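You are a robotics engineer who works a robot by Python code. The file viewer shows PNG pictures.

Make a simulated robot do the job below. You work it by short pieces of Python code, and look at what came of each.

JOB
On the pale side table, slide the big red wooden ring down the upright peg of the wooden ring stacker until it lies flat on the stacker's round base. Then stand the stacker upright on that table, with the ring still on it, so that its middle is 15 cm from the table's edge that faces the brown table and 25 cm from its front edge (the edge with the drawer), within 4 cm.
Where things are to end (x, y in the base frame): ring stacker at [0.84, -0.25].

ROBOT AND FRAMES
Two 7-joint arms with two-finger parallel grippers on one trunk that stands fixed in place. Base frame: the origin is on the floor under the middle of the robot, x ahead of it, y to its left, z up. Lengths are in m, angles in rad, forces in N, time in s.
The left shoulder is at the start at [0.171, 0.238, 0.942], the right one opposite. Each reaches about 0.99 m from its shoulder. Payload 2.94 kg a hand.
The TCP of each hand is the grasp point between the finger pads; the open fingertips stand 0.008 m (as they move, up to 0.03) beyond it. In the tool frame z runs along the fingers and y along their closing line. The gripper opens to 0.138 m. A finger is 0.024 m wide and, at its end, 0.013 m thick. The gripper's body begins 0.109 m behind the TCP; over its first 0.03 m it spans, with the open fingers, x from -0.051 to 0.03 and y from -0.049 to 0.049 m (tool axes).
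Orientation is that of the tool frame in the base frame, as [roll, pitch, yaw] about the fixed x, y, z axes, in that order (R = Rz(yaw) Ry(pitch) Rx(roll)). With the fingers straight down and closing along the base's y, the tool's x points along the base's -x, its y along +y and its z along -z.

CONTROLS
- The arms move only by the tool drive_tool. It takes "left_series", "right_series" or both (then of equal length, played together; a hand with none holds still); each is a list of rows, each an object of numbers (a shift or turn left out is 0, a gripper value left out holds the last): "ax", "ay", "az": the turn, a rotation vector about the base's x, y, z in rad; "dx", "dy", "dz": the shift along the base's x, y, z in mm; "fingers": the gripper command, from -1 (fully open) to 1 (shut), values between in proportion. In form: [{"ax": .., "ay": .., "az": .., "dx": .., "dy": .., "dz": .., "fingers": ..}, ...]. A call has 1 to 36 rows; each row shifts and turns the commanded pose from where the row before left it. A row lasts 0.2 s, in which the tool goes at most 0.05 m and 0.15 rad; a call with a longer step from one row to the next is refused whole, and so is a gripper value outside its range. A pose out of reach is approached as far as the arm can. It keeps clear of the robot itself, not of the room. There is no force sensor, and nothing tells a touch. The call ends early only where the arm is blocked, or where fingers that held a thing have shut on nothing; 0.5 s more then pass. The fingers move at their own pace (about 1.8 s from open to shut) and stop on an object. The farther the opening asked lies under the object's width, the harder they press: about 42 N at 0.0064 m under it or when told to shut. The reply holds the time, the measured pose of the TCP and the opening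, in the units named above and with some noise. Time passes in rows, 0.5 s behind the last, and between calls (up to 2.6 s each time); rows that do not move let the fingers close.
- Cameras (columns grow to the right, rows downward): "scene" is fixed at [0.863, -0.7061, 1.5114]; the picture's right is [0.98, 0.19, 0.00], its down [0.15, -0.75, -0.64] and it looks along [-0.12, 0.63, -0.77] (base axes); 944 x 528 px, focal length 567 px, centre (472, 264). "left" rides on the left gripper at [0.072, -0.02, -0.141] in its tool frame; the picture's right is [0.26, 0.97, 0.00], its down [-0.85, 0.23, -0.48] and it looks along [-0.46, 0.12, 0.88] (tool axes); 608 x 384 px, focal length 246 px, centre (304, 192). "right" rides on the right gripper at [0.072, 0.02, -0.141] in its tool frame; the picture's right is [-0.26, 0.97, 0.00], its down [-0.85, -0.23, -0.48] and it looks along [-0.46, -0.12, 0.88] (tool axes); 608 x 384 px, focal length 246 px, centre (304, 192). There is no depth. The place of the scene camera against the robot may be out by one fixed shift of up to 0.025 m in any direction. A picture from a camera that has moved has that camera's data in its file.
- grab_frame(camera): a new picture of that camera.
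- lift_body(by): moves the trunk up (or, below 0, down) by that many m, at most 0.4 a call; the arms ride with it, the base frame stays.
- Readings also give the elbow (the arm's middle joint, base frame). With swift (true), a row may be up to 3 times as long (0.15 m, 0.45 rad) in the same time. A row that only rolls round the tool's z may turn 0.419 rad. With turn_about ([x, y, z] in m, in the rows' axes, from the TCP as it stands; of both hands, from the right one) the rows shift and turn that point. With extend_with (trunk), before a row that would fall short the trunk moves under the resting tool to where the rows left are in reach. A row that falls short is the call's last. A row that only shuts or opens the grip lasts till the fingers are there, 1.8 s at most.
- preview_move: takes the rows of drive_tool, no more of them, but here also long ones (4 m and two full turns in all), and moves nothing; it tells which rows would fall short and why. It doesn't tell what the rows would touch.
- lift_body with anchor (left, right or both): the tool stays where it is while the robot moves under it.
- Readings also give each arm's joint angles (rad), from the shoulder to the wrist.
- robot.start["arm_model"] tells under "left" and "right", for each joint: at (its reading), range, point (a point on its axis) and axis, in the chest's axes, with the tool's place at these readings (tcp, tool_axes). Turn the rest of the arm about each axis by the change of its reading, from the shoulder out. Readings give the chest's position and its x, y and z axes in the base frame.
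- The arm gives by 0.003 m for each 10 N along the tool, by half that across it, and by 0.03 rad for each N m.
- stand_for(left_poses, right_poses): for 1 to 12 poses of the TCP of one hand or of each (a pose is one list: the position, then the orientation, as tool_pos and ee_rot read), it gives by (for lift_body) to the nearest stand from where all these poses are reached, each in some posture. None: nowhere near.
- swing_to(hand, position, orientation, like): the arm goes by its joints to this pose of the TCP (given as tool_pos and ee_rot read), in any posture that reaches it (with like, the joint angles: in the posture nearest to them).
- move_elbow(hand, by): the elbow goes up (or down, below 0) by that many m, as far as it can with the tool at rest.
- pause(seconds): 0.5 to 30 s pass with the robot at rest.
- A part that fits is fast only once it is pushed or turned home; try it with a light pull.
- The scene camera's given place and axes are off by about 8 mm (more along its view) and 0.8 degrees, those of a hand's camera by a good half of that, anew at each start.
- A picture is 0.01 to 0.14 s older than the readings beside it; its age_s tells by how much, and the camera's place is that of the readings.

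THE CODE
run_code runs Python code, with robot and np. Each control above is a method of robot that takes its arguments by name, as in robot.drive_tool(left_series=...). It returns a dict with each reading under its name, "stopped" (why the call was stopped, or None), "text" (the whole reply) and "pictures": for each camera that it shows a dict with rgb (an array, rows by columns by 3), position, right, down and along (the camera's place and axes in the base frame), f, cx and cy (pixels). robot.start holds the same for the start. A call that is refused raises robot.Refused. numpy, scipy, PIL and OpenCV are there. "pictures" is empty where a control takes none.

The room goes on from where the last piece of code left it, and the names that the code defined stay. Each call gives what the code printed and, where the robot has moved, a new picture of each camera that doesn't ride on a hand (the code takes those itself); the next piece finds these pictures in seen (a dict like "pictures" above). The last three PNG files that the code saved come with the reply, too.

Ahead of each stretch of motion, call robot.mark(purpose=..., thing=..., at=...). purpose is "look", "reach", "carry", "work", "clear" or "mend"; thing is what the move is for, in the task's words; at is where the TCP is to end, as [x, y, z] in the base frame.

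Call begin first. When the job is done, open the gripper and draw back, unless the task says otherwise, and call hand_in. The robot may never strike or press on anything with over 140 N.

Request:
begin()

```text
The code runs in /workdir/runs/start0.
clock: 0.0
left_tool_pos: [0.543, 0.1002, 1.0382]
left_ee_rot: [3.141, -0.001, 3.141]
left_grip_width: 0.1384
left_joint angles: [2.372, 1.052, -1.185, 1.508, -1.042, 2.011, -1.995]
left_elbow: [0.4525, 0.3995, 1.1392]
right_tool_pos: [0.529, -0.3008, 1.0216]
right_ee_rot: [-3.141, 0.0, 3.141]
right_grip_width: 0.1381
right_joint angles: [2.445, 1.574, -1.218, 1.97, 2.316, -2.011, 1.129]
right_elbow: [0.3187, -0.5385, 1.1116]
trunk travel left (down, up): [-0.091, 0.643]
chest position: [0.1262, 0.0004, 0.9206]
chest axes: [[0.9372, -0.0001, -0.3487], [0.0002, 1.0, 0.0001], [0.3487, -0.0002, 0.9372]]
at 0 s; pictures: scene
```

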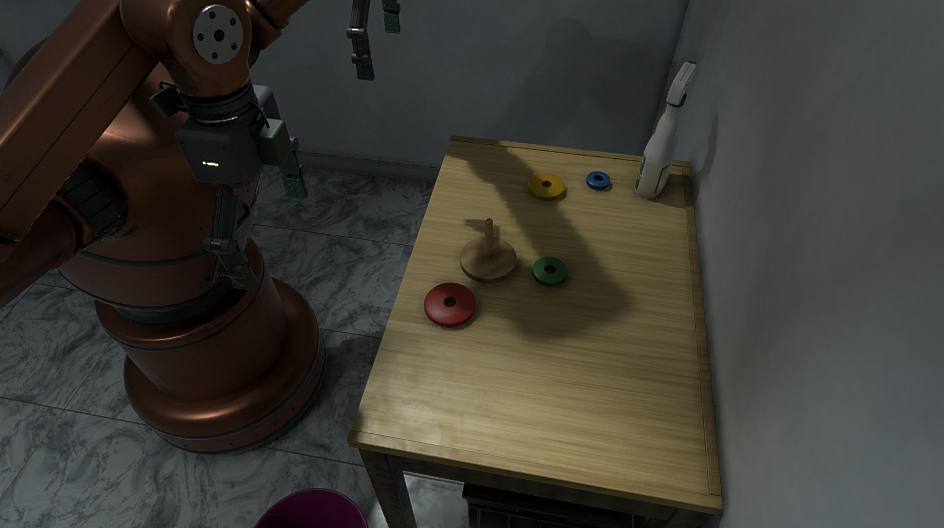

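```python
from PIL import Image
import json
print(robot.start.keys())
print(robot.start['text'])
print(robot.start['arm_model'])
P={}
for c in ['scene','left','right']:
    r=robot.grab_frame(camera=c)
    p=r['pictures'][c]; P[c]=p
    print(c,{k:v for k,v in p.items() if k!='rgb'})
    Image.fromarray(p['rgb']).resize((p['rgb'].shape[1]*2,p['rgb'].shape[0]*2),Image.LANCZOS).save(c+'0.png')
```

```text
dict_keys(['stopped', 'text', 'clock', 'left_tool_pos', 'left_ee_rot', 'left_grip_width', 'left_joint angles', 'left_elbow', 'right_tool_pos', 'right_ee_rot', 'right_grip_width', 'right_joint angles', 'right_elbow', 'trunk travel left (down, up)', 'chest position', 'chest axes', 'pictures', 'arm_model'])
clock: 0.0
left_tool_pos: [0.543, 0.1002, 1.0382]
left_ee_rot: [3.141, -0.001, 3.141]
left_grip_width: 0.1384
left_joint angles: [2.372, 1.052, -1.185, 1.508, -1.042, 2.011, -1.995]
left_elbow: [0.4525, 0.3995, 1.1392]
right_tool_pos: [0.529, -0.3008, 1.0216]
right_ee_rot: [-3.141, 0.0, 3.141]
right_grip_width: 0.1381
right_joint angles: [2.445, 1.574, -1.218, 1.97, 2.316, -2.011, 1.129]
right_elbow: [0.3187, -0.5385, 1.1116]
trunk travel left (down, up): [-0.091, 0.643]
chest position: [0.1262, 0.0004, 0.9206]
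chest axes: [[0.9372, -0.0001, -0.3487], [0.0002, 1.0, 0.0001], [0.3487, -0.0002, 0.9372]]
{'left': {'at': [2.3726, 1.05191, -1.18421, 1.50796, -1.04196, 2.00992, -1.99421], 'range': [[-1.15192, 2.96706], [-0.40143, 2.56563], [-2.56563, 2.56563], [0.03491, 2.51327], [-2.86234, 2.86234], [-2.00713, 2.00713], [-3.00197, 3.00197]], 'point': [[0.0195, 0.1751, 0.0], [0.0347, 0.2379, 0.0359], [0.0917, 0.2938, 0.1149], [0.2301, 0.397, 0.3146], [0.268, 0.3232, 0.3943], [0.2591, 0.1024, 0.4977], [0.2782, 0.1024, 0.4461]], 'axis': [[0.0001, -0.9554, -0.2954], [-0.7189, -0.2054, 0.664], [-0.5076, -0.4976, -0.7034], [0.8449, -0.1275, -0.5195], [-0.2003, 0.8251, -0.5283], [0.8545, 0.4109, 0.3178], [-0.3487, 0.0001, 0.9373]], 'slides': [False, False, False, False, False, False, False], 'tcp': [0.3487, 0.1023, 0.2568], 'tool_axes': [[-0.9372, 0.0, -0.3487], [0.0, 1.0, -0.0001], [0.3487, -0.0001, -0.9373]]}, 'right': {'at': [2.44451, 1.57394, -1.21807, 1.97065, 2.31588, -2.00992, 1.12993], 'range': [[-1.15192, 2.96706], [-0.40143, 2.56563], [-2.56563, 2.56563], [0.03491, 2.51327], [-2.86234, 2.86234], [-2.00713, 2.00713], [-3.00197, 3.00197]], 'point': [[0.0195, -0.1748, 0.0001], [0.0335, -0.2373, 0.037], [0.0546, -0.3325, 0.0928], [0.1136, -0.5377, 0.248], [0.1465, -0.4653, 0.3311], [0.2521, -0.3007, 0.477], [0.2713, -0.3008, 0.4254]], 'axis': [[-0.0002, -0.9553, 0.2956], [0.767, -0.1898, -0.6129], [0.1875, -0.8473, 0.497], [-0.9318, 0.0068, 0.363], [0.2134, 0.8191, 0.5325], [0.8477, -0.4262, 0.3159], [0.3488, -0.0008, -0.9372]], 'slides': [False, False, False, False, False, False, False], 'tcp': [0.3418, -0.3009, 0.2361], 'tool_axes': [[-0.9372, -0.0005, -0.3488], [-0.0002, 1.0, -0.0009], [0.3488, -0.0008, -0.9372]]}}
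scene {'position': array([ 0.863 , -0.7061,  1.5114]), 'right': array([0.9819, 0.1892, 0.    ]), 'down': array([ 0.1451, -0.7534, -0.6413]), 'along': array([-0.1213,  0.6298, -0.7673]), 'f': 567.1, 'cx': 472.0, 'cy': 264.0, 'age_s': 0.041}
left {'position': array([0.4694, 0.0829, 1.1809]), 'right': array([-2.625e-01,  9.649e-01, -4.000e-04]), 'down': array([0.8493, 0.2313, 0.4746]), 'along': array([ 0.4581,  0.1242, -0.8802]), 'f': 245.5, 'cx': 304.0, 'cy': 192.0, 'age_s': 0.022}
right {'position': array([ 0.4566, -0.2807,  1.1628]), 'right': array([ 2.613e-01,  9.653e-01, -5.000e-04]), 'down': array([ 0.8484, -0.2294,  0.4771]), 'along': array([ 0.4604, -0.1251, -0.8788]), 'f': 245.5, 'cx': 304.0, 'cy': 192.0, 'age_s': 0.022}
at 0 s; pictures: scene0.png, left0.png, right0.png
```

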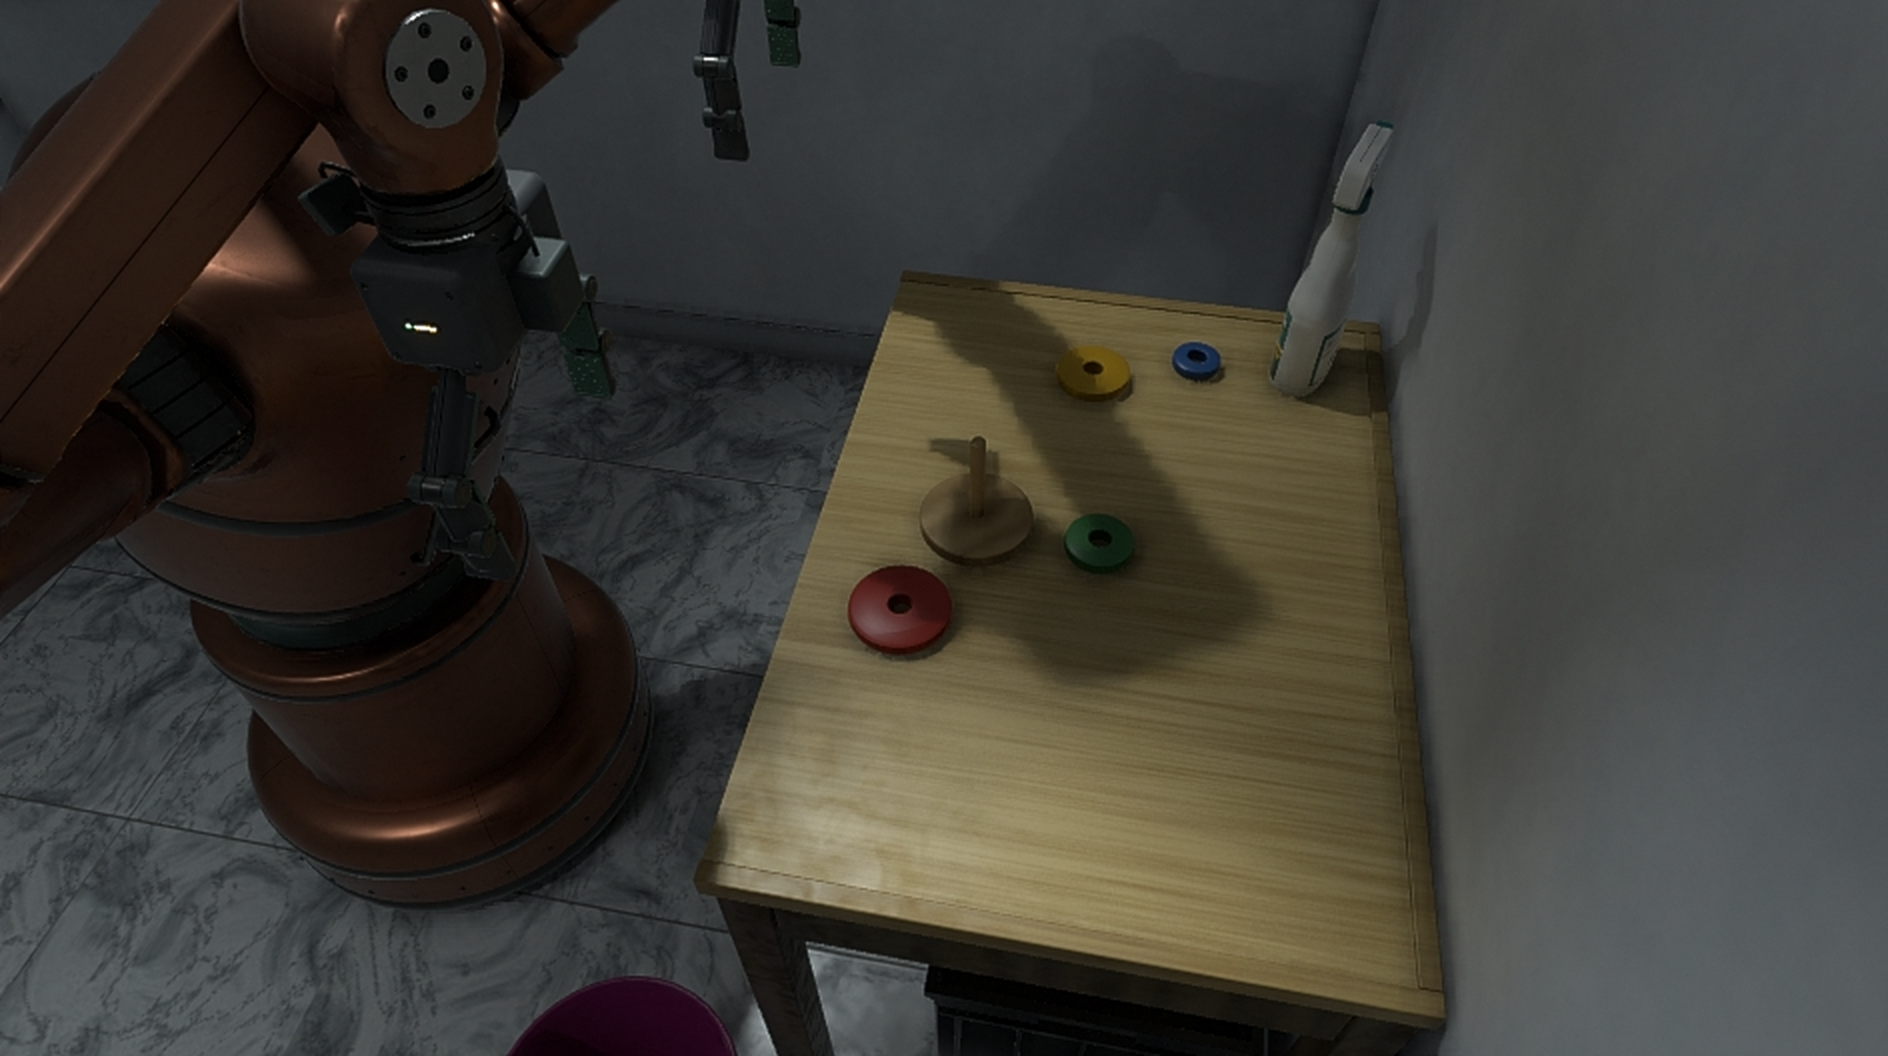

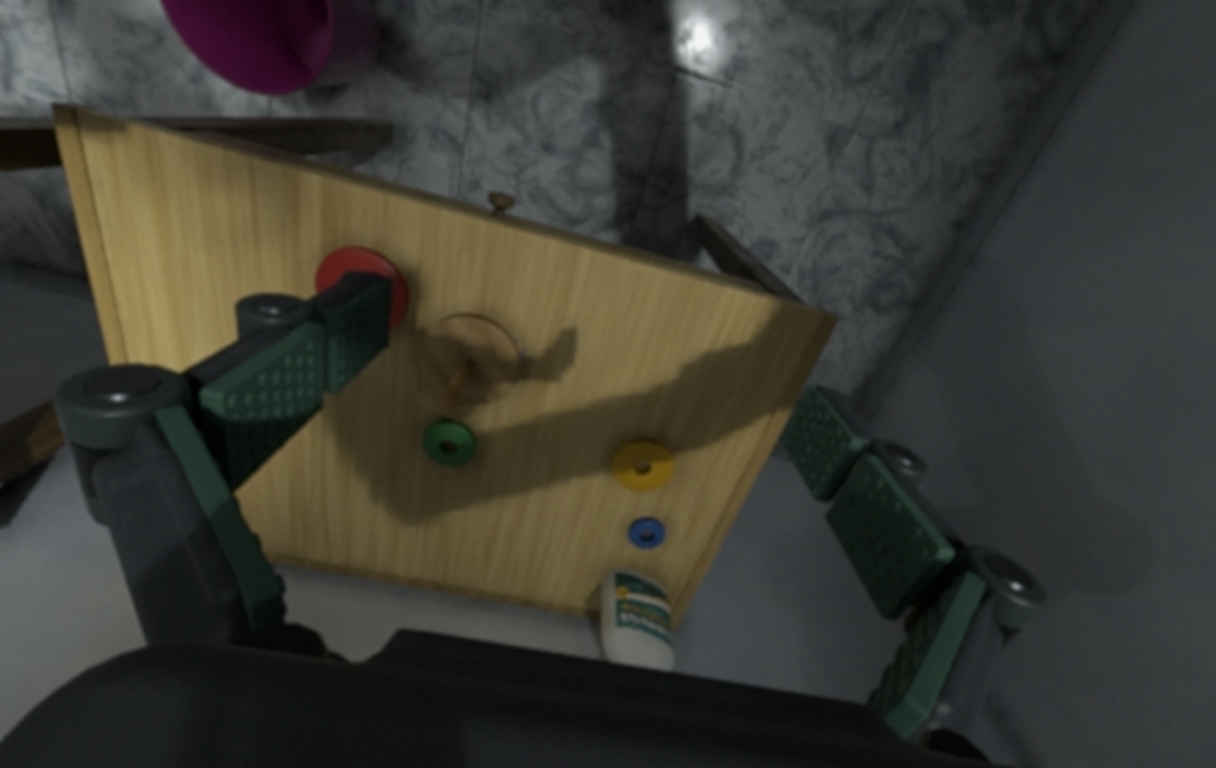

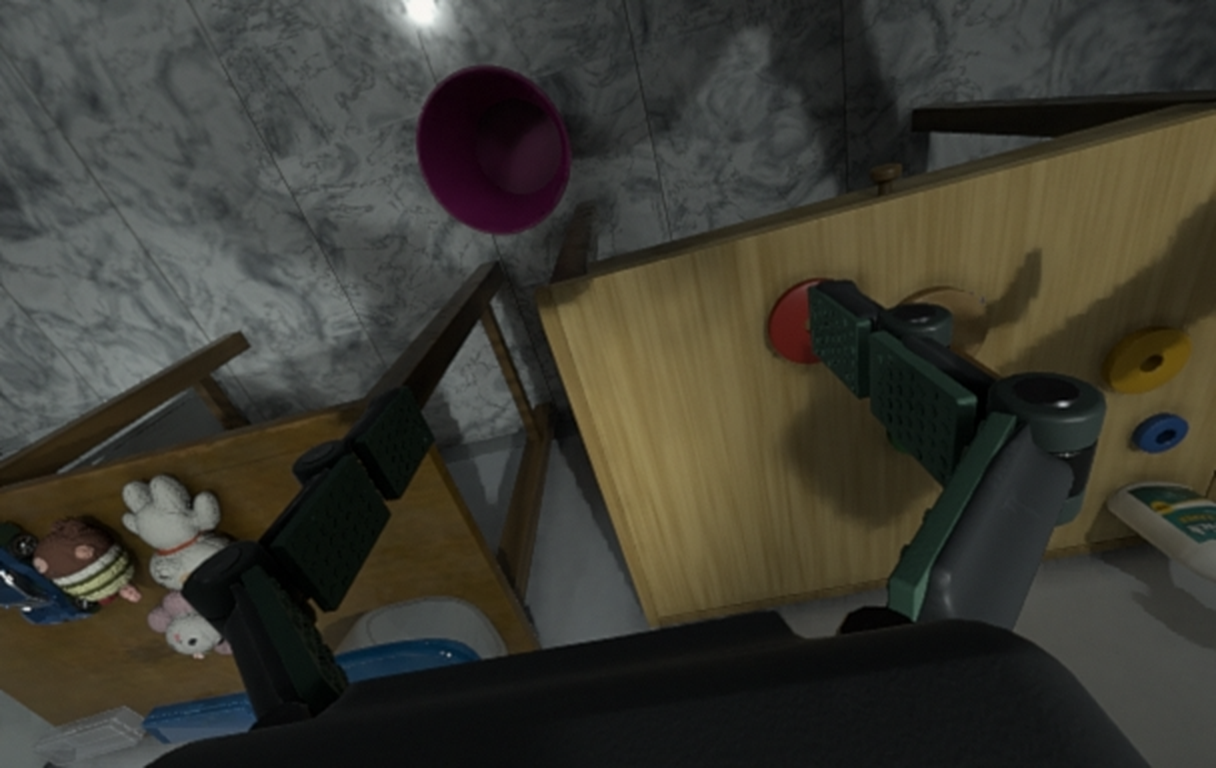

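```python
def ray(p,u,v):
    d=p['along']+p['right']*(u-p['cx'])/p['f']+p['down']*(v-p['cy'])/p['f']
    return np.array(p['position']),d/np.linalg.norm(d)
def tri(obs):
    A=np.zeros((3,3));b=np.zeros(3)
    for p,u,v in obs:
        o,d=ray(p,u,v);M=np.eye(3)-np.outer(d,d);A+=M;b+=M@o
    x=np.linalg.solve(A,b)
    return x,[float(np.linalg.norm(np.cross(x-ray(p,u,v)[0],ray(p,u,v)[1]))) for p,u,v in obs]
def onz(p,u,v,z):
    o,d=ray(p,u,v);return o+d*(z-o[2])/d[2]
def proj(p,X):
    d=np.asarray(X)-p['position'];z=d@p['along']
    return np.stack([p['cx']+p['f']*(d@p['right'])/z,p['cy']+p['f']*(d@p['down'])/z],-1)
def crop(p,box,s,name,gain=1.0):
    a=np.clip(p['rgb'].astype(float)*gain,0,255).astype(np.uint8)
    im=Image.fromarray(a).crop(box);im=im.resize((im.width*s,im.height*s),Image.BICUBIC);im.save(name);return im
np.set_printoptions(precision=4,suppress=True)
S,L,R=P['scene'],P['left'],P['right']
pts={'c_nr':[(S,698,878),(L,55,104),(R,538,291)],'c_nl':[(S,903,271),(L,838,318)],
'yel':[(S,1093,367),(L,643,467),(R,1152,362)],'blue':[(S,1197,355),(L,647,535),(R,1163,435)],'green':[(S,1100,538),(L,448,446)],
'pegtop':[(S,978,441),(L,452,397)],'c_fr':[(S,1444,1015),(R,652,628)]}
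for k,o in pts.items():
    print(k,*tri([(p,u/2,v/2) for p,u,v in o]))
crop(S,(410,200,590,340),7,'a.png',1.5)
crop(L,(140,110,290,245),7,'b.png',1.5)
crop(R,(370,120,520,220),7,'c.png',1.5)
```

```text
c_nr [ 0.5965 -0.3965  0.6659] [0.012911181041330844, 0.010754752407456093, 0.005933376223844839]
c_nl [0.5973 0.3944 0.646 ] [0.0033126006507888596, 0.0033126006507888336]
yel [0.8434 0.2343 0.6736] [0.004134244714519717, 0.005034556407252067, 0.002734511974383788]
blue [0.9551 0.274  0.6738] [0.0036643542724249367, 0.003503786535701296, 0.0012411448670854896]
green [ 0.8746 -0.0128  0.679 ] [0.00637568802190158, 0.00637568802190159]
pegtop [0.749  0.0033 0.767 ] [0.010310754549691494, 0.010310754549691435]
c_fr [ 1.1628 -0.3952  0.6663] [0.005298024565240709, 0.005298024565240744]
at 0 s; pictures: a.png, b.png, c.png
```

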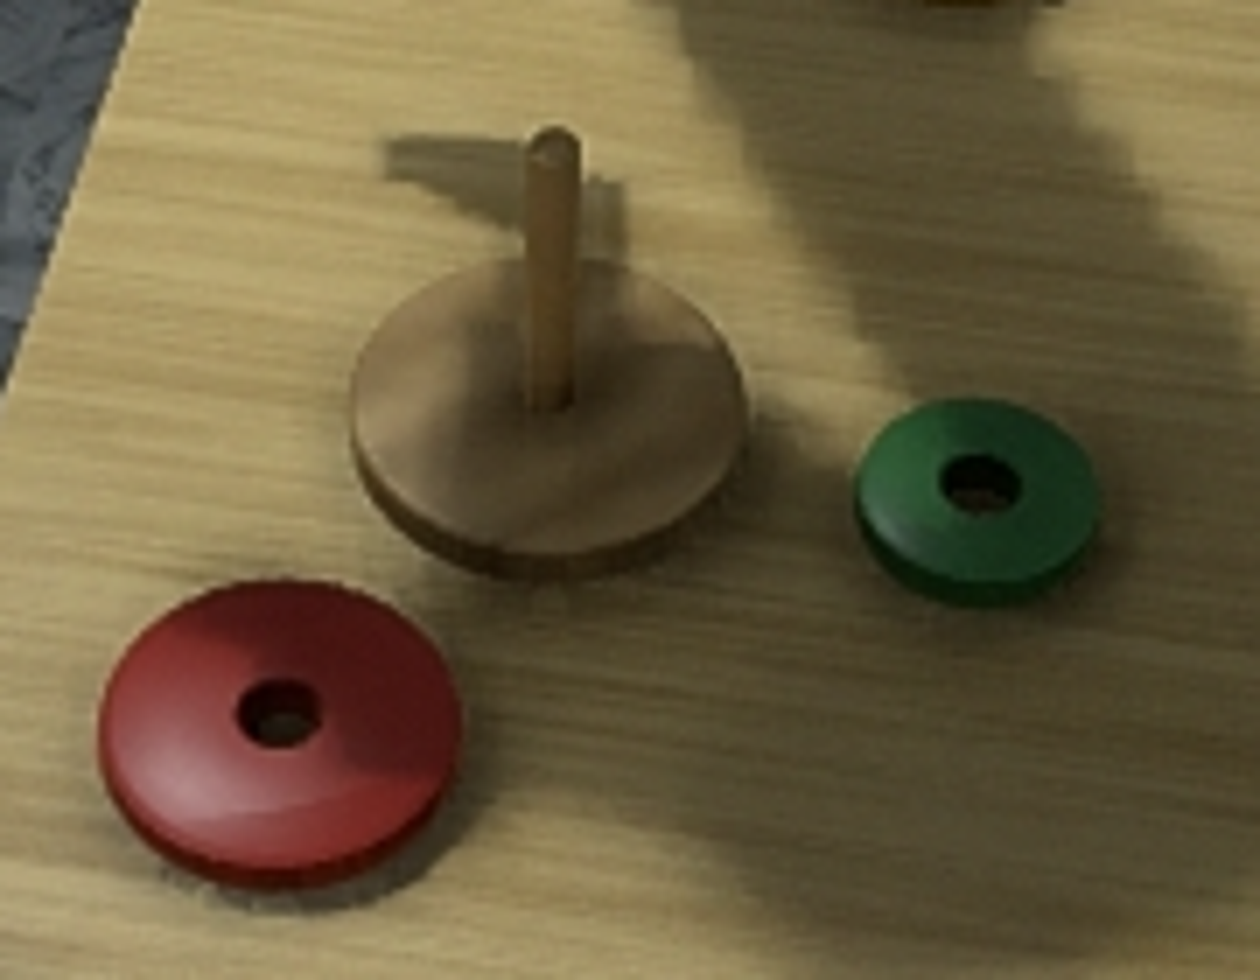

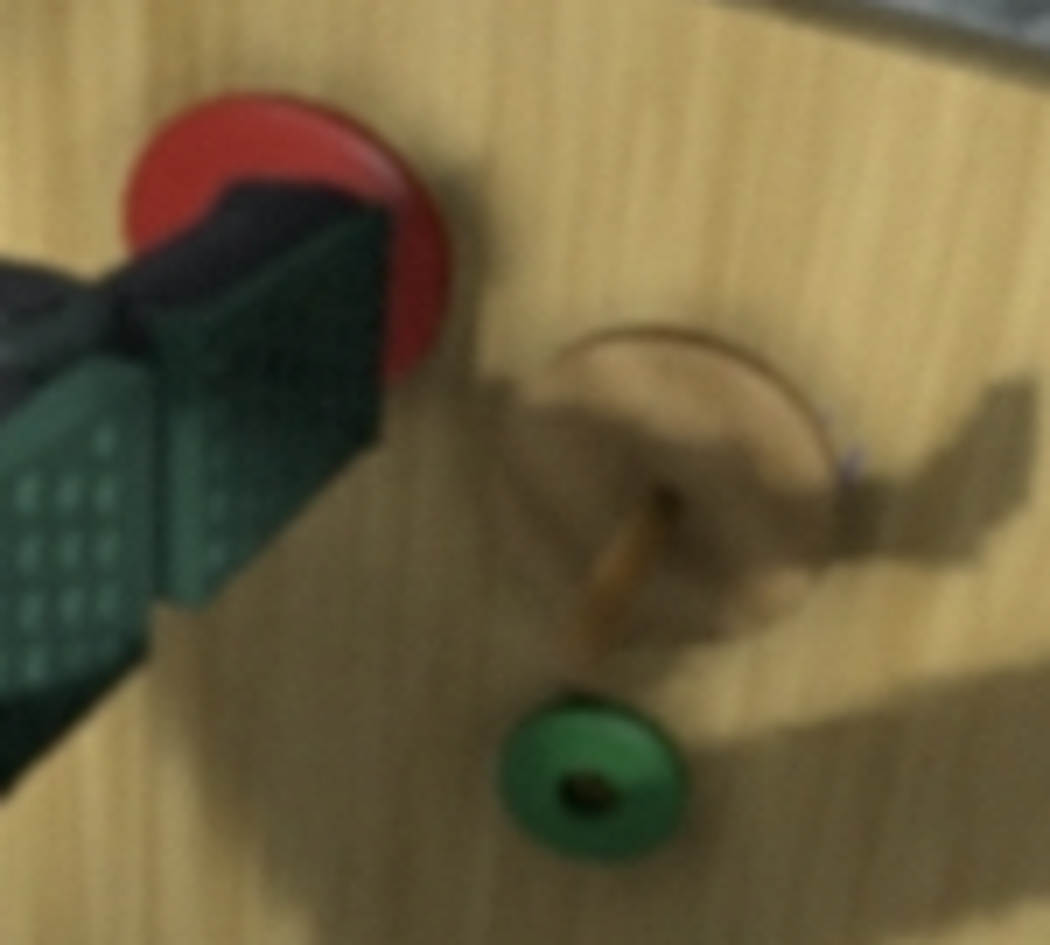

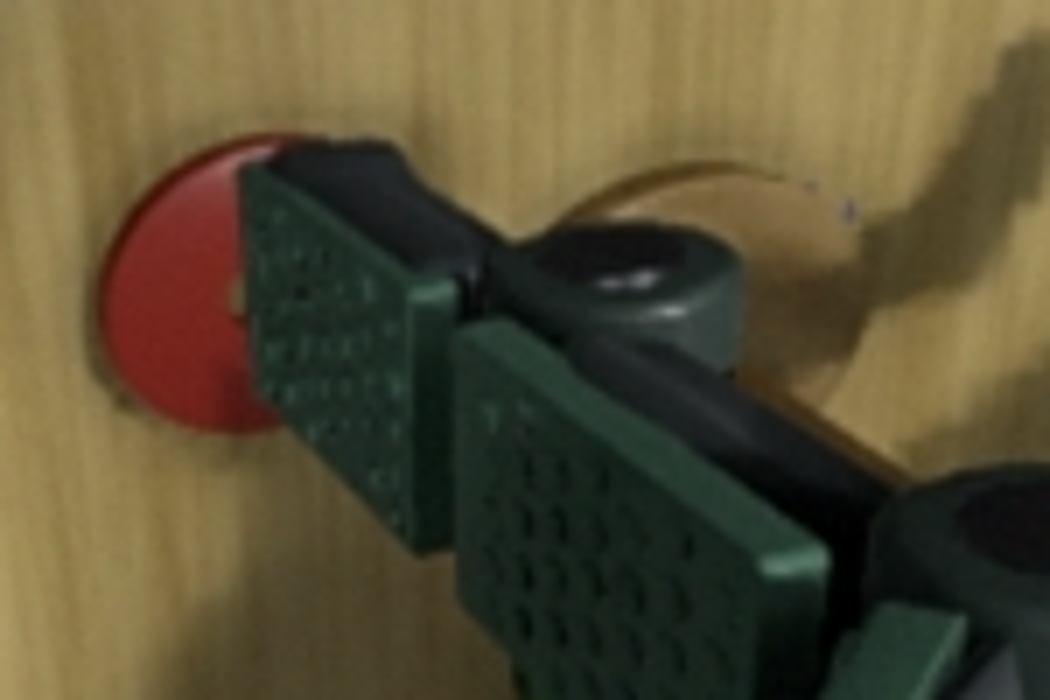

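```python
from PIL import ImageDraw
def avg(cam,n=6):
    ps=[robot.grab_frame(camera=cam)['pictures'][cam] for _ in range(n)]
    p=dict(ps[0]);p['rgb']=np.mean([q['rgb'].astype(float) for q in ps],0)
    for k in ['position','right','down','along']: p[k]=np.mean([q[k] for q in ps],0)
    return p
S,L,R=avg('scene'),avg('left'),avg('right')
S0,L0,R0=S,L,R
def tiles(items,name,h=12,s=14,cols=4,gain=1.6):
    W=2*h*s; rows=(len(items)+cols-1)//cols
    out=Image.new('RGB',(W*cols,W*rows))
    for i,(p,u,v,lab) in enumerate(items):
        u0,v0=int(round(u))-h,int(round(v))-h
        a=np.clip(p['rgb']*gain,0,255).astype(np.uint8)
        im=Image.fromarray(a).crop((u0,v0,u0+2*h,v0+2*h)).resize((W,W),Image.BICUBIC)
        d=ImageDraw.Draw(im);x,y=(u-u0)*s,(v-v0)*s
        d.line([x-8,y,x+8,y],fill='cyan');d.line([x,y-8,x,y+8],fill='cyan');d.text((3,3),f'{lab} {u:.1f},{v:.1f}',fill='white')
        out.paste(im,((i%cols)*W,(i//cols)*W))
    out.save(name)
items=[(S,349,438,'S nr'),(L,27,52.5,'L nr'),(R,269,146,'R nr'),(S,451.5,135.5,'S nl'),(L,419,160,'L nl'),(S,722.5,507,'S fr'),(R,326,314,'R fr'),(S,690,162,'S fl'),
(S,546.5,183.7,'S y'),(L,321.5,233.5,'L y'),(R,576,181,'R y'),(S,598.5,177.7,'S b'),(L,323.5,267.5,'L b'),(R,581.5,217.5,'R b'),(S,550,269,'S g'),(L,224,223.3,'L g')]
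tiles(items,'a.png')
print(robot.grab_frame(camera='scene')['text'])
```

```text
taken
at 0 s; pictures: a.png
```

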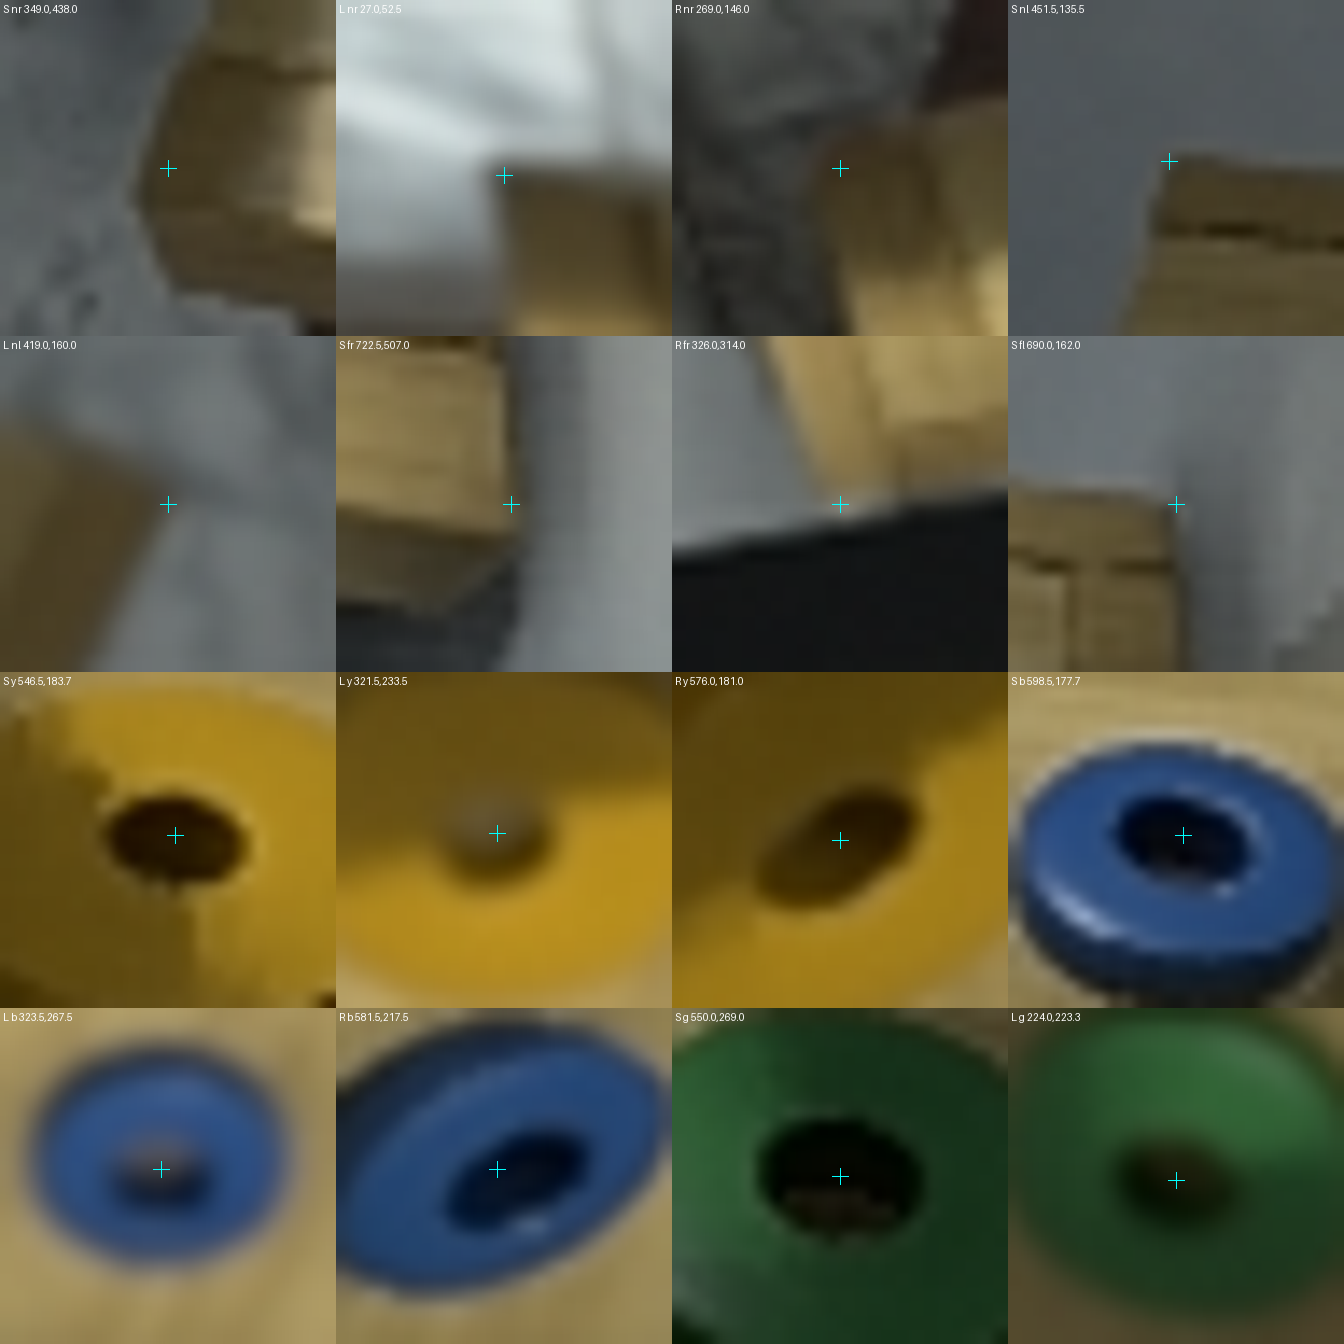

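```python
from scipy.spatial.transform import Rotation as Rot
st=robot.start
def pose(r,h): return np.array(r[h+'_tool_pos']),Rot.from_euler('xyz',r[h+'_ee_rot']).as_matrix()
def tips(r,h,ext=0.008):
    p,Rm=pose(r,h);w=r[h+'_grip_width']/2
    return np.array([p+Rm@np.array([sx*0.012,sy*(w+t),ext]) for sy in(-1,1) for t,sx in((0,-1),(0,1),(0.013,1),(0.013,-1))])
def overlay(p,box,s,polys,name,gain=1.5,ret=False):
    a=np.clip(p['rgb'].astype(float)*gain,0,255).astype(np.uint8)
    im=Image.fromarray(a).crop(box);im=im.resize((im.width*s,im.height*s),Image.BICUBIC);d=ImageDraw.Draw(im)
    for X,col in polys:
        uv=(proj(p,X)-np.array(box[:2]))*s
        d.line([tuple(q) for q in uv]+[tuple(uv[0])],fill=col)
    if ret: return im
    im.save(name)
tr,tl=tips(st,'right'),tips(st,'left')
i1=overlay(S,(195,140,325,300),6,[(tr[:4],'cyan'),(tr[4:],'cyan')],'',2.5,True)
i2=overlay(S,(330,0,420,100),8,[(tl[:4],'cyan'),(tl[4:],'cyan')],'',2.5,True)
o=Image.new('RGB',(1500,960));o.paste(i1,(0,0));o.paste(i2,(780,0));o.save('a.png')
overlay(R,(120,110,520,330),4,[(tr[:4],'cyan'),(tr[4:],'cyan')],'b.png',2.2)
overlay(L,(90,110,490,330),4,[(tl[:4],'cyan'),(tl[4:],'cyan')],'c.png',2)
```

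```text
at 0 s; pictures: a.png, b.png, c.png
```

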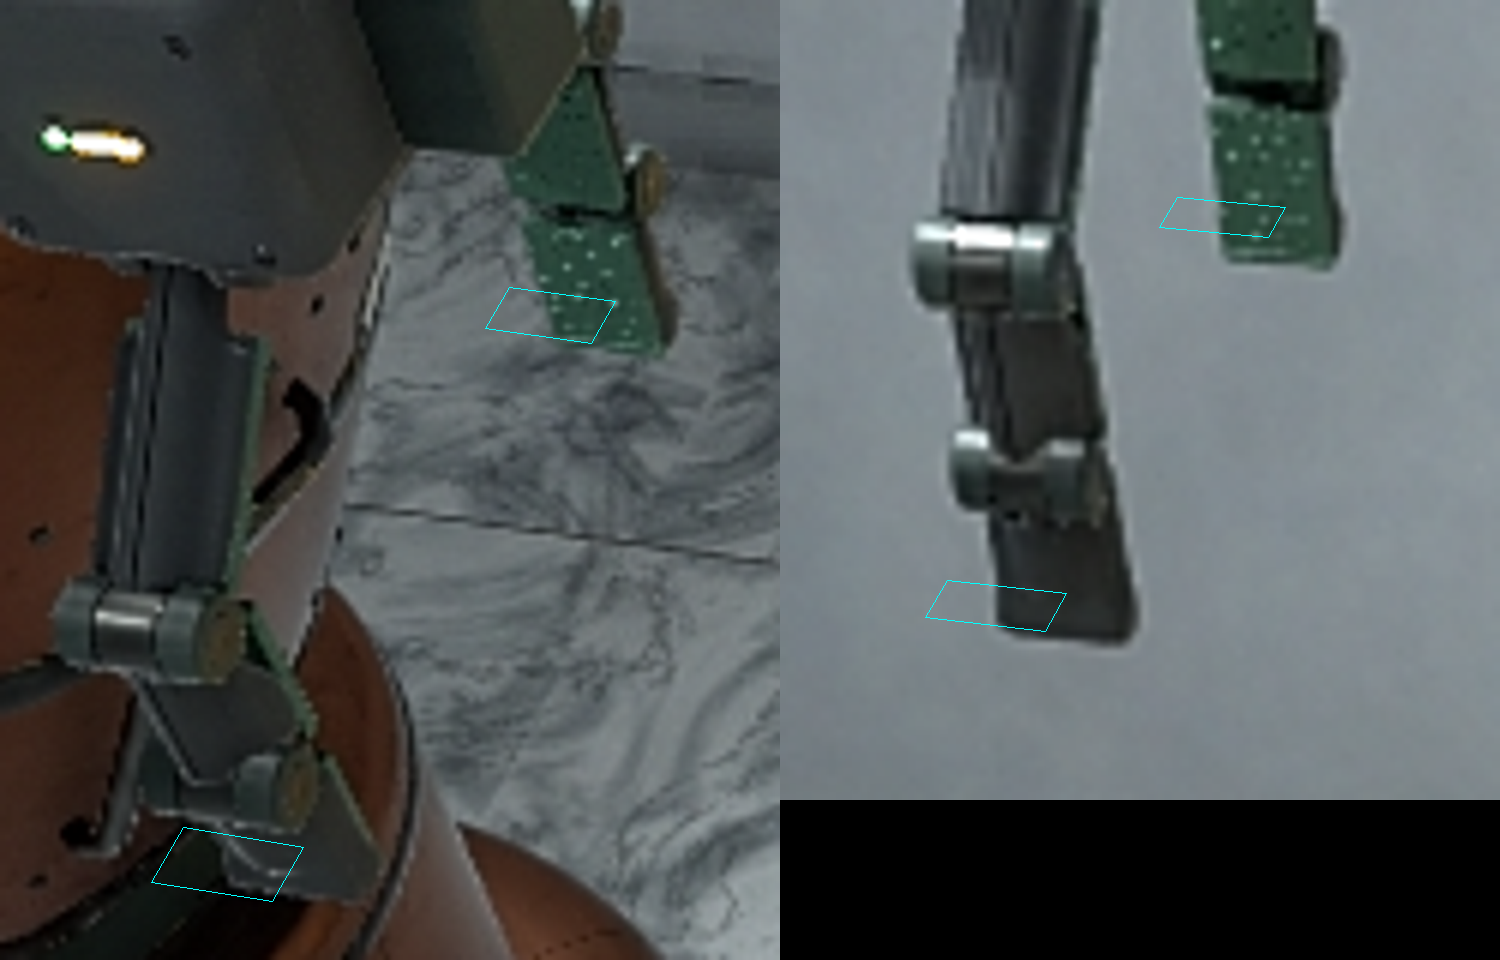

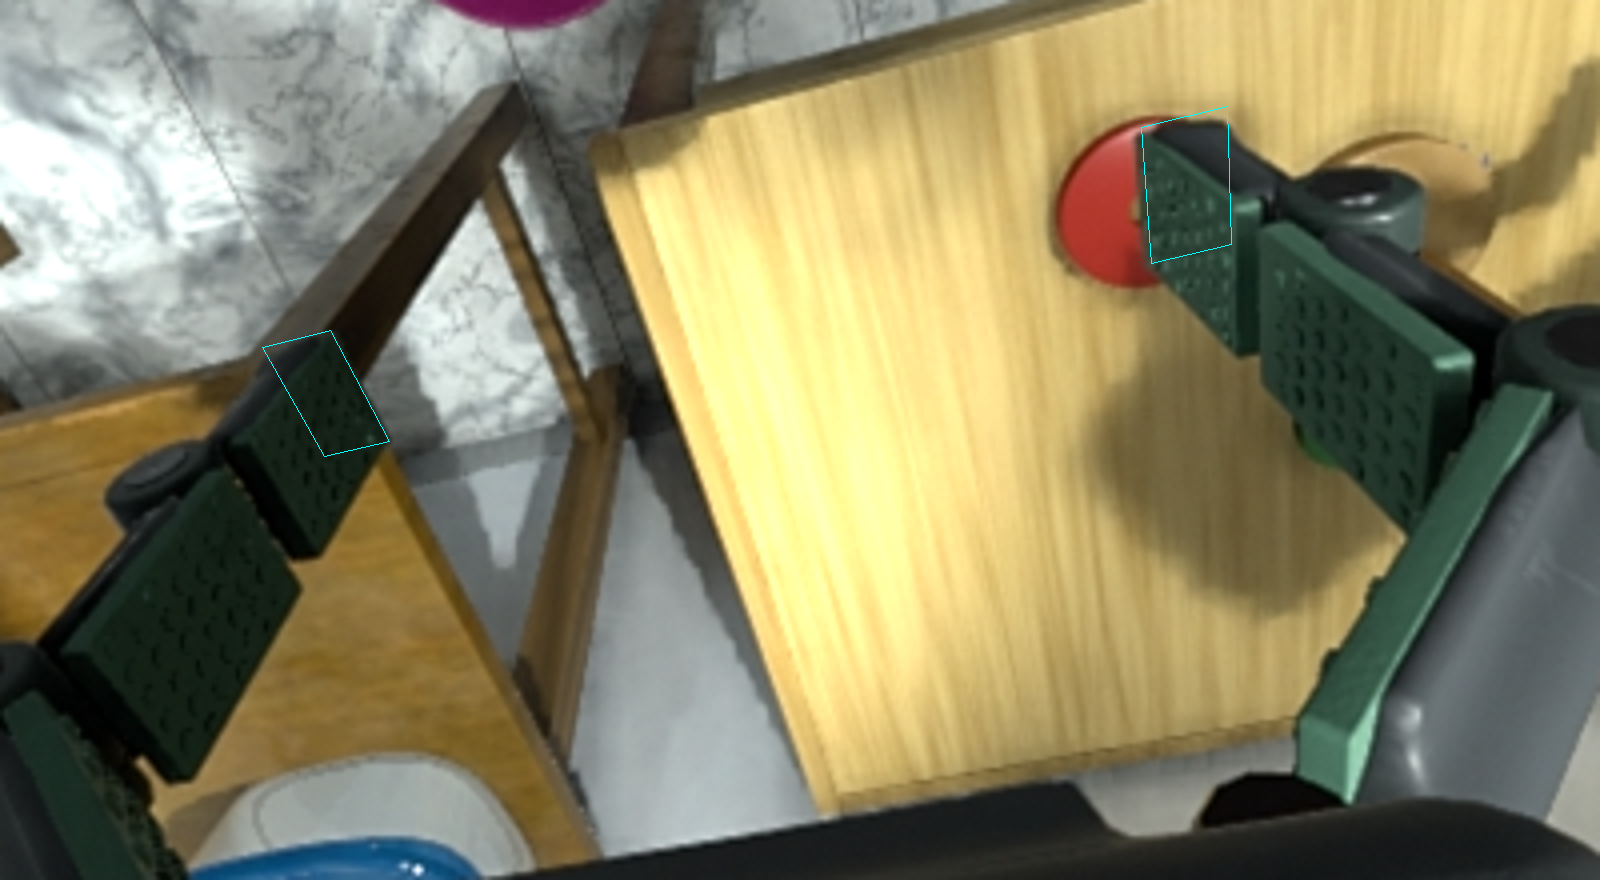

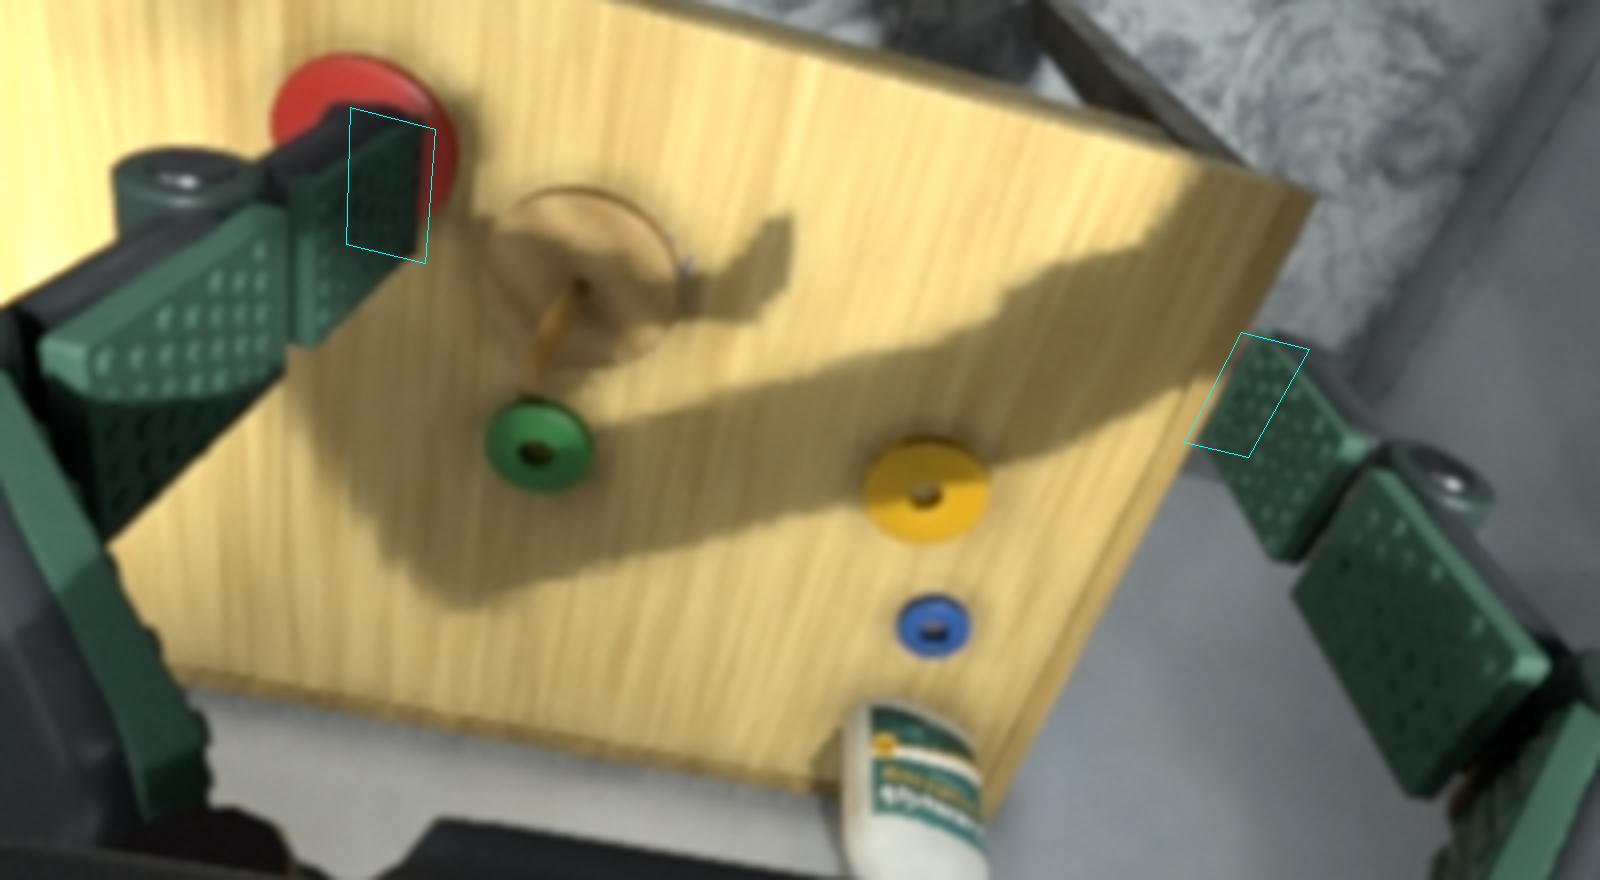

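```python
from scipy.optimize import least_squares
def corr(p,c):
    # c: shift (cam axes), rotvec (cam axes)
    M=np.stack([p['right'],p['down'],p['along']],1);U,_,Vt=np.linalg.svd(M);M=U@Vt
    M2=M@Rot.from_rotvec(c[3:]).as_matrix();q=dict(p)
    q['position']=p['position']+M@c[:3];q['right'],q['down'],q['along']=M2.T
    return q
fix=[('S',S0,tr[4:6].mean(0),(297,198.4),1),('S',S0,tr[2:4].mean(0),(244.9,288.7),1.8),('S',S0,tl[4:6].mean(0),(392.3,33.3),1),('S',S0,tl[2:4].mean(0),(365.5,79.9),1.5),
('R',R0,tr[5],(404,143),2.5),('R',R0,tr[4],(406.5,175.5),2.5),('R',R0,tr[1],(203.5,193.5),2.5),('R',R0,tr[0],(217.8,220.8),2.5),
('L',L0,tl[1],(196,140.5),2.5),('L',L0,tl[0],(194.3,173.5),2.5),('L',L0,tl[5],(404,192.5),2.5),('L',L0,tl[4],(390,220),2.5)]
obs=[('S',S0,'nr',(346.8,440.5),.6),('L',L0,'nr',(26,52.8),1),('R',R0,'nr',(267,147),1),('S',S0,'nl',(451.3,135),.6),('L',L0,'nl',(419.2,160),1),('S',S0,'fr',(723.2,509.5),.6),('S',S0,'fl',(689.7,161.5),.6),('R',R0,'fr',(325.5,315),1.5),
('S',S0,'y',(546.6,184),.4),('L',L0,'y',(321.4,233.7),.4),('R',R0,'y',(575.8,181.6),.4),('S',S0,'b',(598.6,177.9),.4),('L',L0,'b',(323.5,267.8),.4),('R',R0,'b',(582.9,218.3),.4),('S',S0,'g',(550,269.2),.4),('L',L0,'g',(224.1,223.4),.4),
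('S',S0,'r',(410+279/7,200+713/7),.4),('S',S0,'pb',(410+549/7,200+396/7),.6),('L',L0,'pb',(140+660/7,110+503/7),1),('S',S0,'pt',(410+553/7,200+153/7),.6)]
def unpack(x):
    C={'S':x[0:6],'L':x[6:12],'R':x[12:18]}
    x0,y0,th,W,D,z,zr=x[18:25];ex=np.array([np.cos(th),np.sin(th),0]);ey=np.array([-np.sin(th),np.cos(th),0]);o=np.array([x0,y0,z])
    X={'nr':o,'nl':o+W*ey,'fr':o+D*ex,'fl':o+W*ey+D*ex}
    for i,k in enumerate('ybgr'): X[k]=np.array([x[25+2*i],x[26+2*i],z+zr])
    X['pb']=np.array([x[33],x[34],z+x[35]]);X['pt']=np.array([x[33],x[34],x[36]])
    return C,X
def res(x):
    C,X=unpack(x);r=[]
    r+=list(C['S']/[.013,.013,.016,.012,.012,.012])
    for k in 'LR': r+=list(C[k]/[.003,.003,.004,.007,.007,.007])
    for k,p,Xf,uv,s in fix: r+=list((proj(corr(p,C[k]),Xf)-uv)/s)
    for k,p,n,uv,s in obs: r+=list((proj(corr(p,C[k]),X[n])-uv)/s)
    r+=[(x[24]-.018)/.004,(x[35]-.015)/.004]
    return np.array(r)
x0=np.r_[np.zeros(18),.59,-.4,0,.8,.57,.655,.018,.84,.23,.95,.27,.87,-.01,.7,-.11,.75,0,.015,.77]
sol=least_squares(res,x0);C,X=unpack(sol.x);sd=np.sqrt(np.diag(np.linalg.inv(sol.jac.T@sol.jac)))
print(sol.cost,C);print(X);print(sol.x[18:25],sd);print(res(sol.x).round(1))
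def circ(c,r,n=72):
    t=np.linspace(0,2*np.pi,n,endpoint=False);return np.asarray(c)+r*np.stack([np.cos(t),np.sin(t),0*t],1)
Sc=corr(S0,C['S']);Z=np.array([0,0,1.])
overlay(Sc,(410,200,590,340),7,[(circ(X['r'],.0112),'cyan'),(circ(X['r']-.004*Z,.046),'cyan'),(circ(X['r']-.014*Z,.046),'yellow'),(circ(X['pb'],.055),'cyan'),(circ(X['pb']-.014*Z,.055),'yellow'),(circ(X['pb'],.007),'cyan'),(circ(X['pt'],.007),'cyan')],'a.png',2)
```

```text
6.193389535685725 {'S': array([-0.0151,  0.006 , -0.001 ,  0.0096, -0.0004,  0.0063]), 'L': array([-0.0008,  0.0003,  0.0035, -0.0021,  0.002 ,  0.0023]), 'R': array([-0.0002,  0.0002, -0.0017,  0.0022,  0.0011, -0.0021])}
{'nr': array([ 0.591 , -0.3982,  0.672 ]), 'nl': array([0.5905, 0.3776, 0.672 ]), 'fr': array([ 1.1471, -0.3978,  0.672 ]), 'fl': array([1.1466, 0.378 , 0.672 ]), 'y': array([0.8327, 0.2267, 0.6861]), 'b': array([0.9426, 0.2667, 0.6861]), 'g': array([ 0.8635, -0.0123,  0.6861]), 'r': array([ 0.6935, -0.1214,  0.6861]), 'pb': array([ 0.7436, -0.0029,  0.6871]), 'pt': array([ 0.7436, -0.0029,  0.7819])}
[ 0.591  -0.3982  0.0007  0.7758  0.5561  0.672   0.0141] [0.0036 0.0027 0.0045 0.0032 0.0035 0.003  0.0011 0.0011 0.0014 0.0034
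 0.0045 0.0034 0.001  0.0011 0.0016 0.0043 0.0028 0.0032 0.0018 0.002
 0.0034 0.0044 0.0038 0.0033 0.0016 0.0022 0.0028 0.0028 0.0031 0.0023
 0.002  0.0017 0.0018 0.0018 0.0023 0.0022 0.003 ]
[-1.2  0.5 -0.1  0.8 -0.   0.5 -0.3  0.1  0.9 -0.3  0.3  0.3 -0.1  0.1
 -0.4  0.3  0.2 -0.3 -0.2 -0.4 -0.2  0.8 -0.1 -0.7 -0.3  0.8  0.1  0.
  0.1  0.4  0.  -0.3  0.1 -0.3  0.4 -0.1  0.2  0.5 -0.4 -0.2 -0.7 -0.
  0.3 -0.1  0.2 -0.4 -0.7  0.5  0.6 -0.1  0.2 -1.2 -0.1 -0.1  0.2  0.1
 -0.2 -0.7 -0.3 -0.1 -0.2  0.5  0.  -0.1 -0.1  0.1 -0.   0.1  0.1  0.
  0.   0.2  0.2 -0.   0.   0.  -0.3  0.   0.   0.1  0.3  0.  -1.   0. ]
at 0 s; pictures: a.png
```

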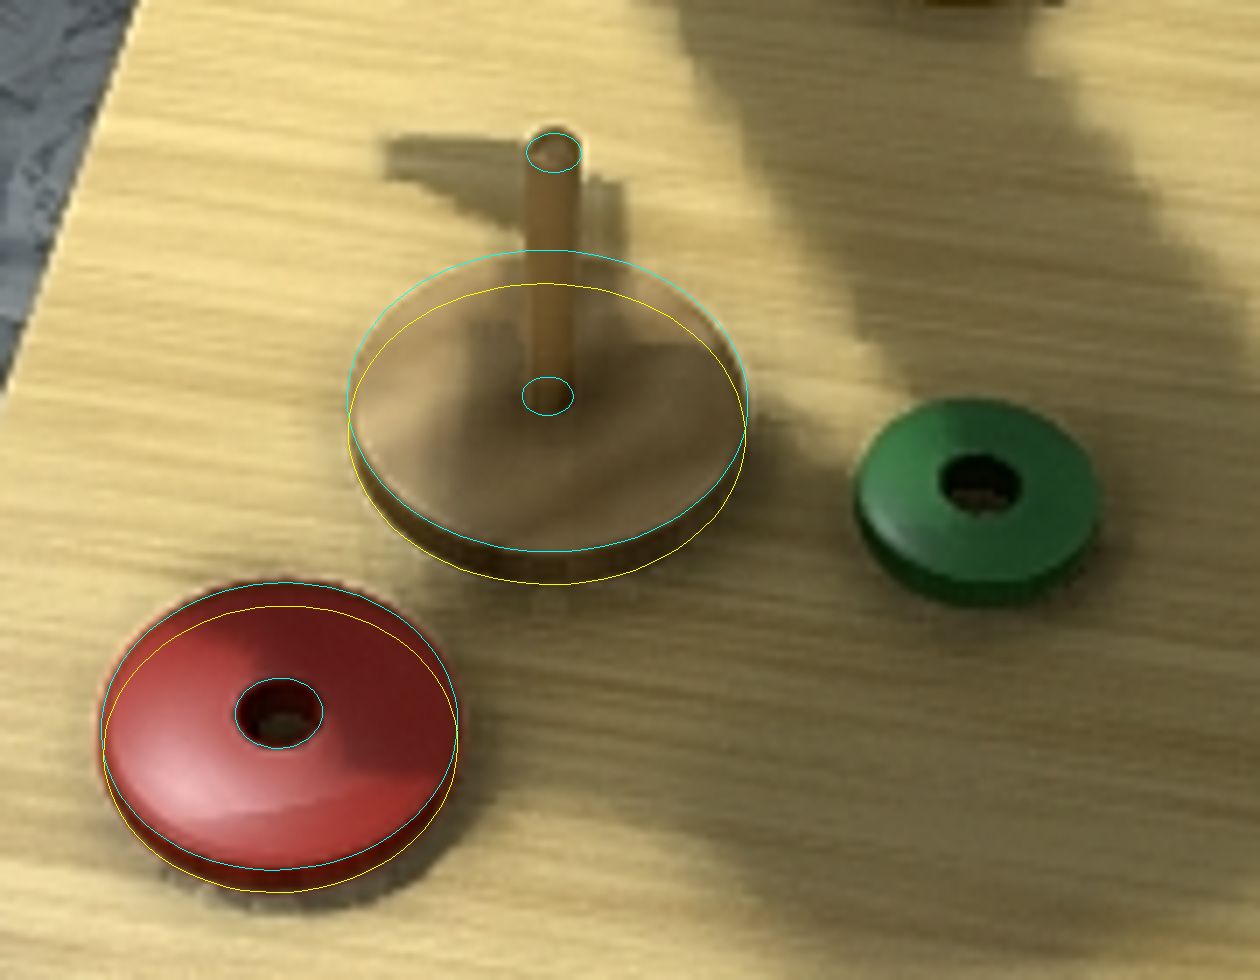

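```python
def Rdown(yaw): return Rot.from_euler('z',yaw).as_matrix()@np.diag([-1.,1,-1])
def fcmd(w): return float(np.clip(1-2*w/0.138,-1,1))
def bez(ctrl,n=400):
    t=np.linspace(0,1,n)[:,None];c=[np.asarray(q,float)[None] for q in ctrl]
    while len(c)>1: c=[(1-t)*a+t*b for a,b in zip(c,c[1:])]
    return c[0]
def rows_for(path,n,rv=(0,0,0),f=None):
    s=np.r_[0,np.cumsum(np.linalg.norm(np.diff(path,axis=0),axis=1))]
    t=np.linspace(0,1,n+1);e=t*t*(3-2*t)
    Q=np.stack([np.interp(e*s[-1],s,path[:,i]) for i in range(3)],1);out=[]
    for i in range(n):
        d=(Q[i+1]-Q[i])*1000;a=np.asarray(rv)*(e[i+1]-e[i])
        r=dict(dx=float(d[0]),dy=float(d[1]),dz=float(d[2]),ax=float(a[0]),ay=float(a[1]),az=float(a[2]))
        if f is not None: r['fingers']=float(f(t[i+1])) if callable(f) else float(f)
        out.append(r)
    return out
p0,R0m=pose(st,'right')
for yaw in (45,60,75):
    W=[p0,[.6935,-.1214,.78],[.6935,-.1214,.698],[.6935,-.1214,.83],[.7436,-.003,.83],[.7436,-.003,.712],[.7436,-.003,.80],[.84,-.25,.80],[.84,-.25,.76],[.80,-.27,.92]]
    rows=[dict(zip(('dx','dy','dz'),map(float,(np.array(b)-np.array(a))*1000))) for a,b in zip(W,W[1:])];rows[0]['az']=float(np.radians(yaw))
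    print(yaw,robot.preview_move(right_series=rows)['text'])
```

```text
45 every row is in reach
60 every row is in reach
75 every row is in reach
at 0 s; pictures: scene
```

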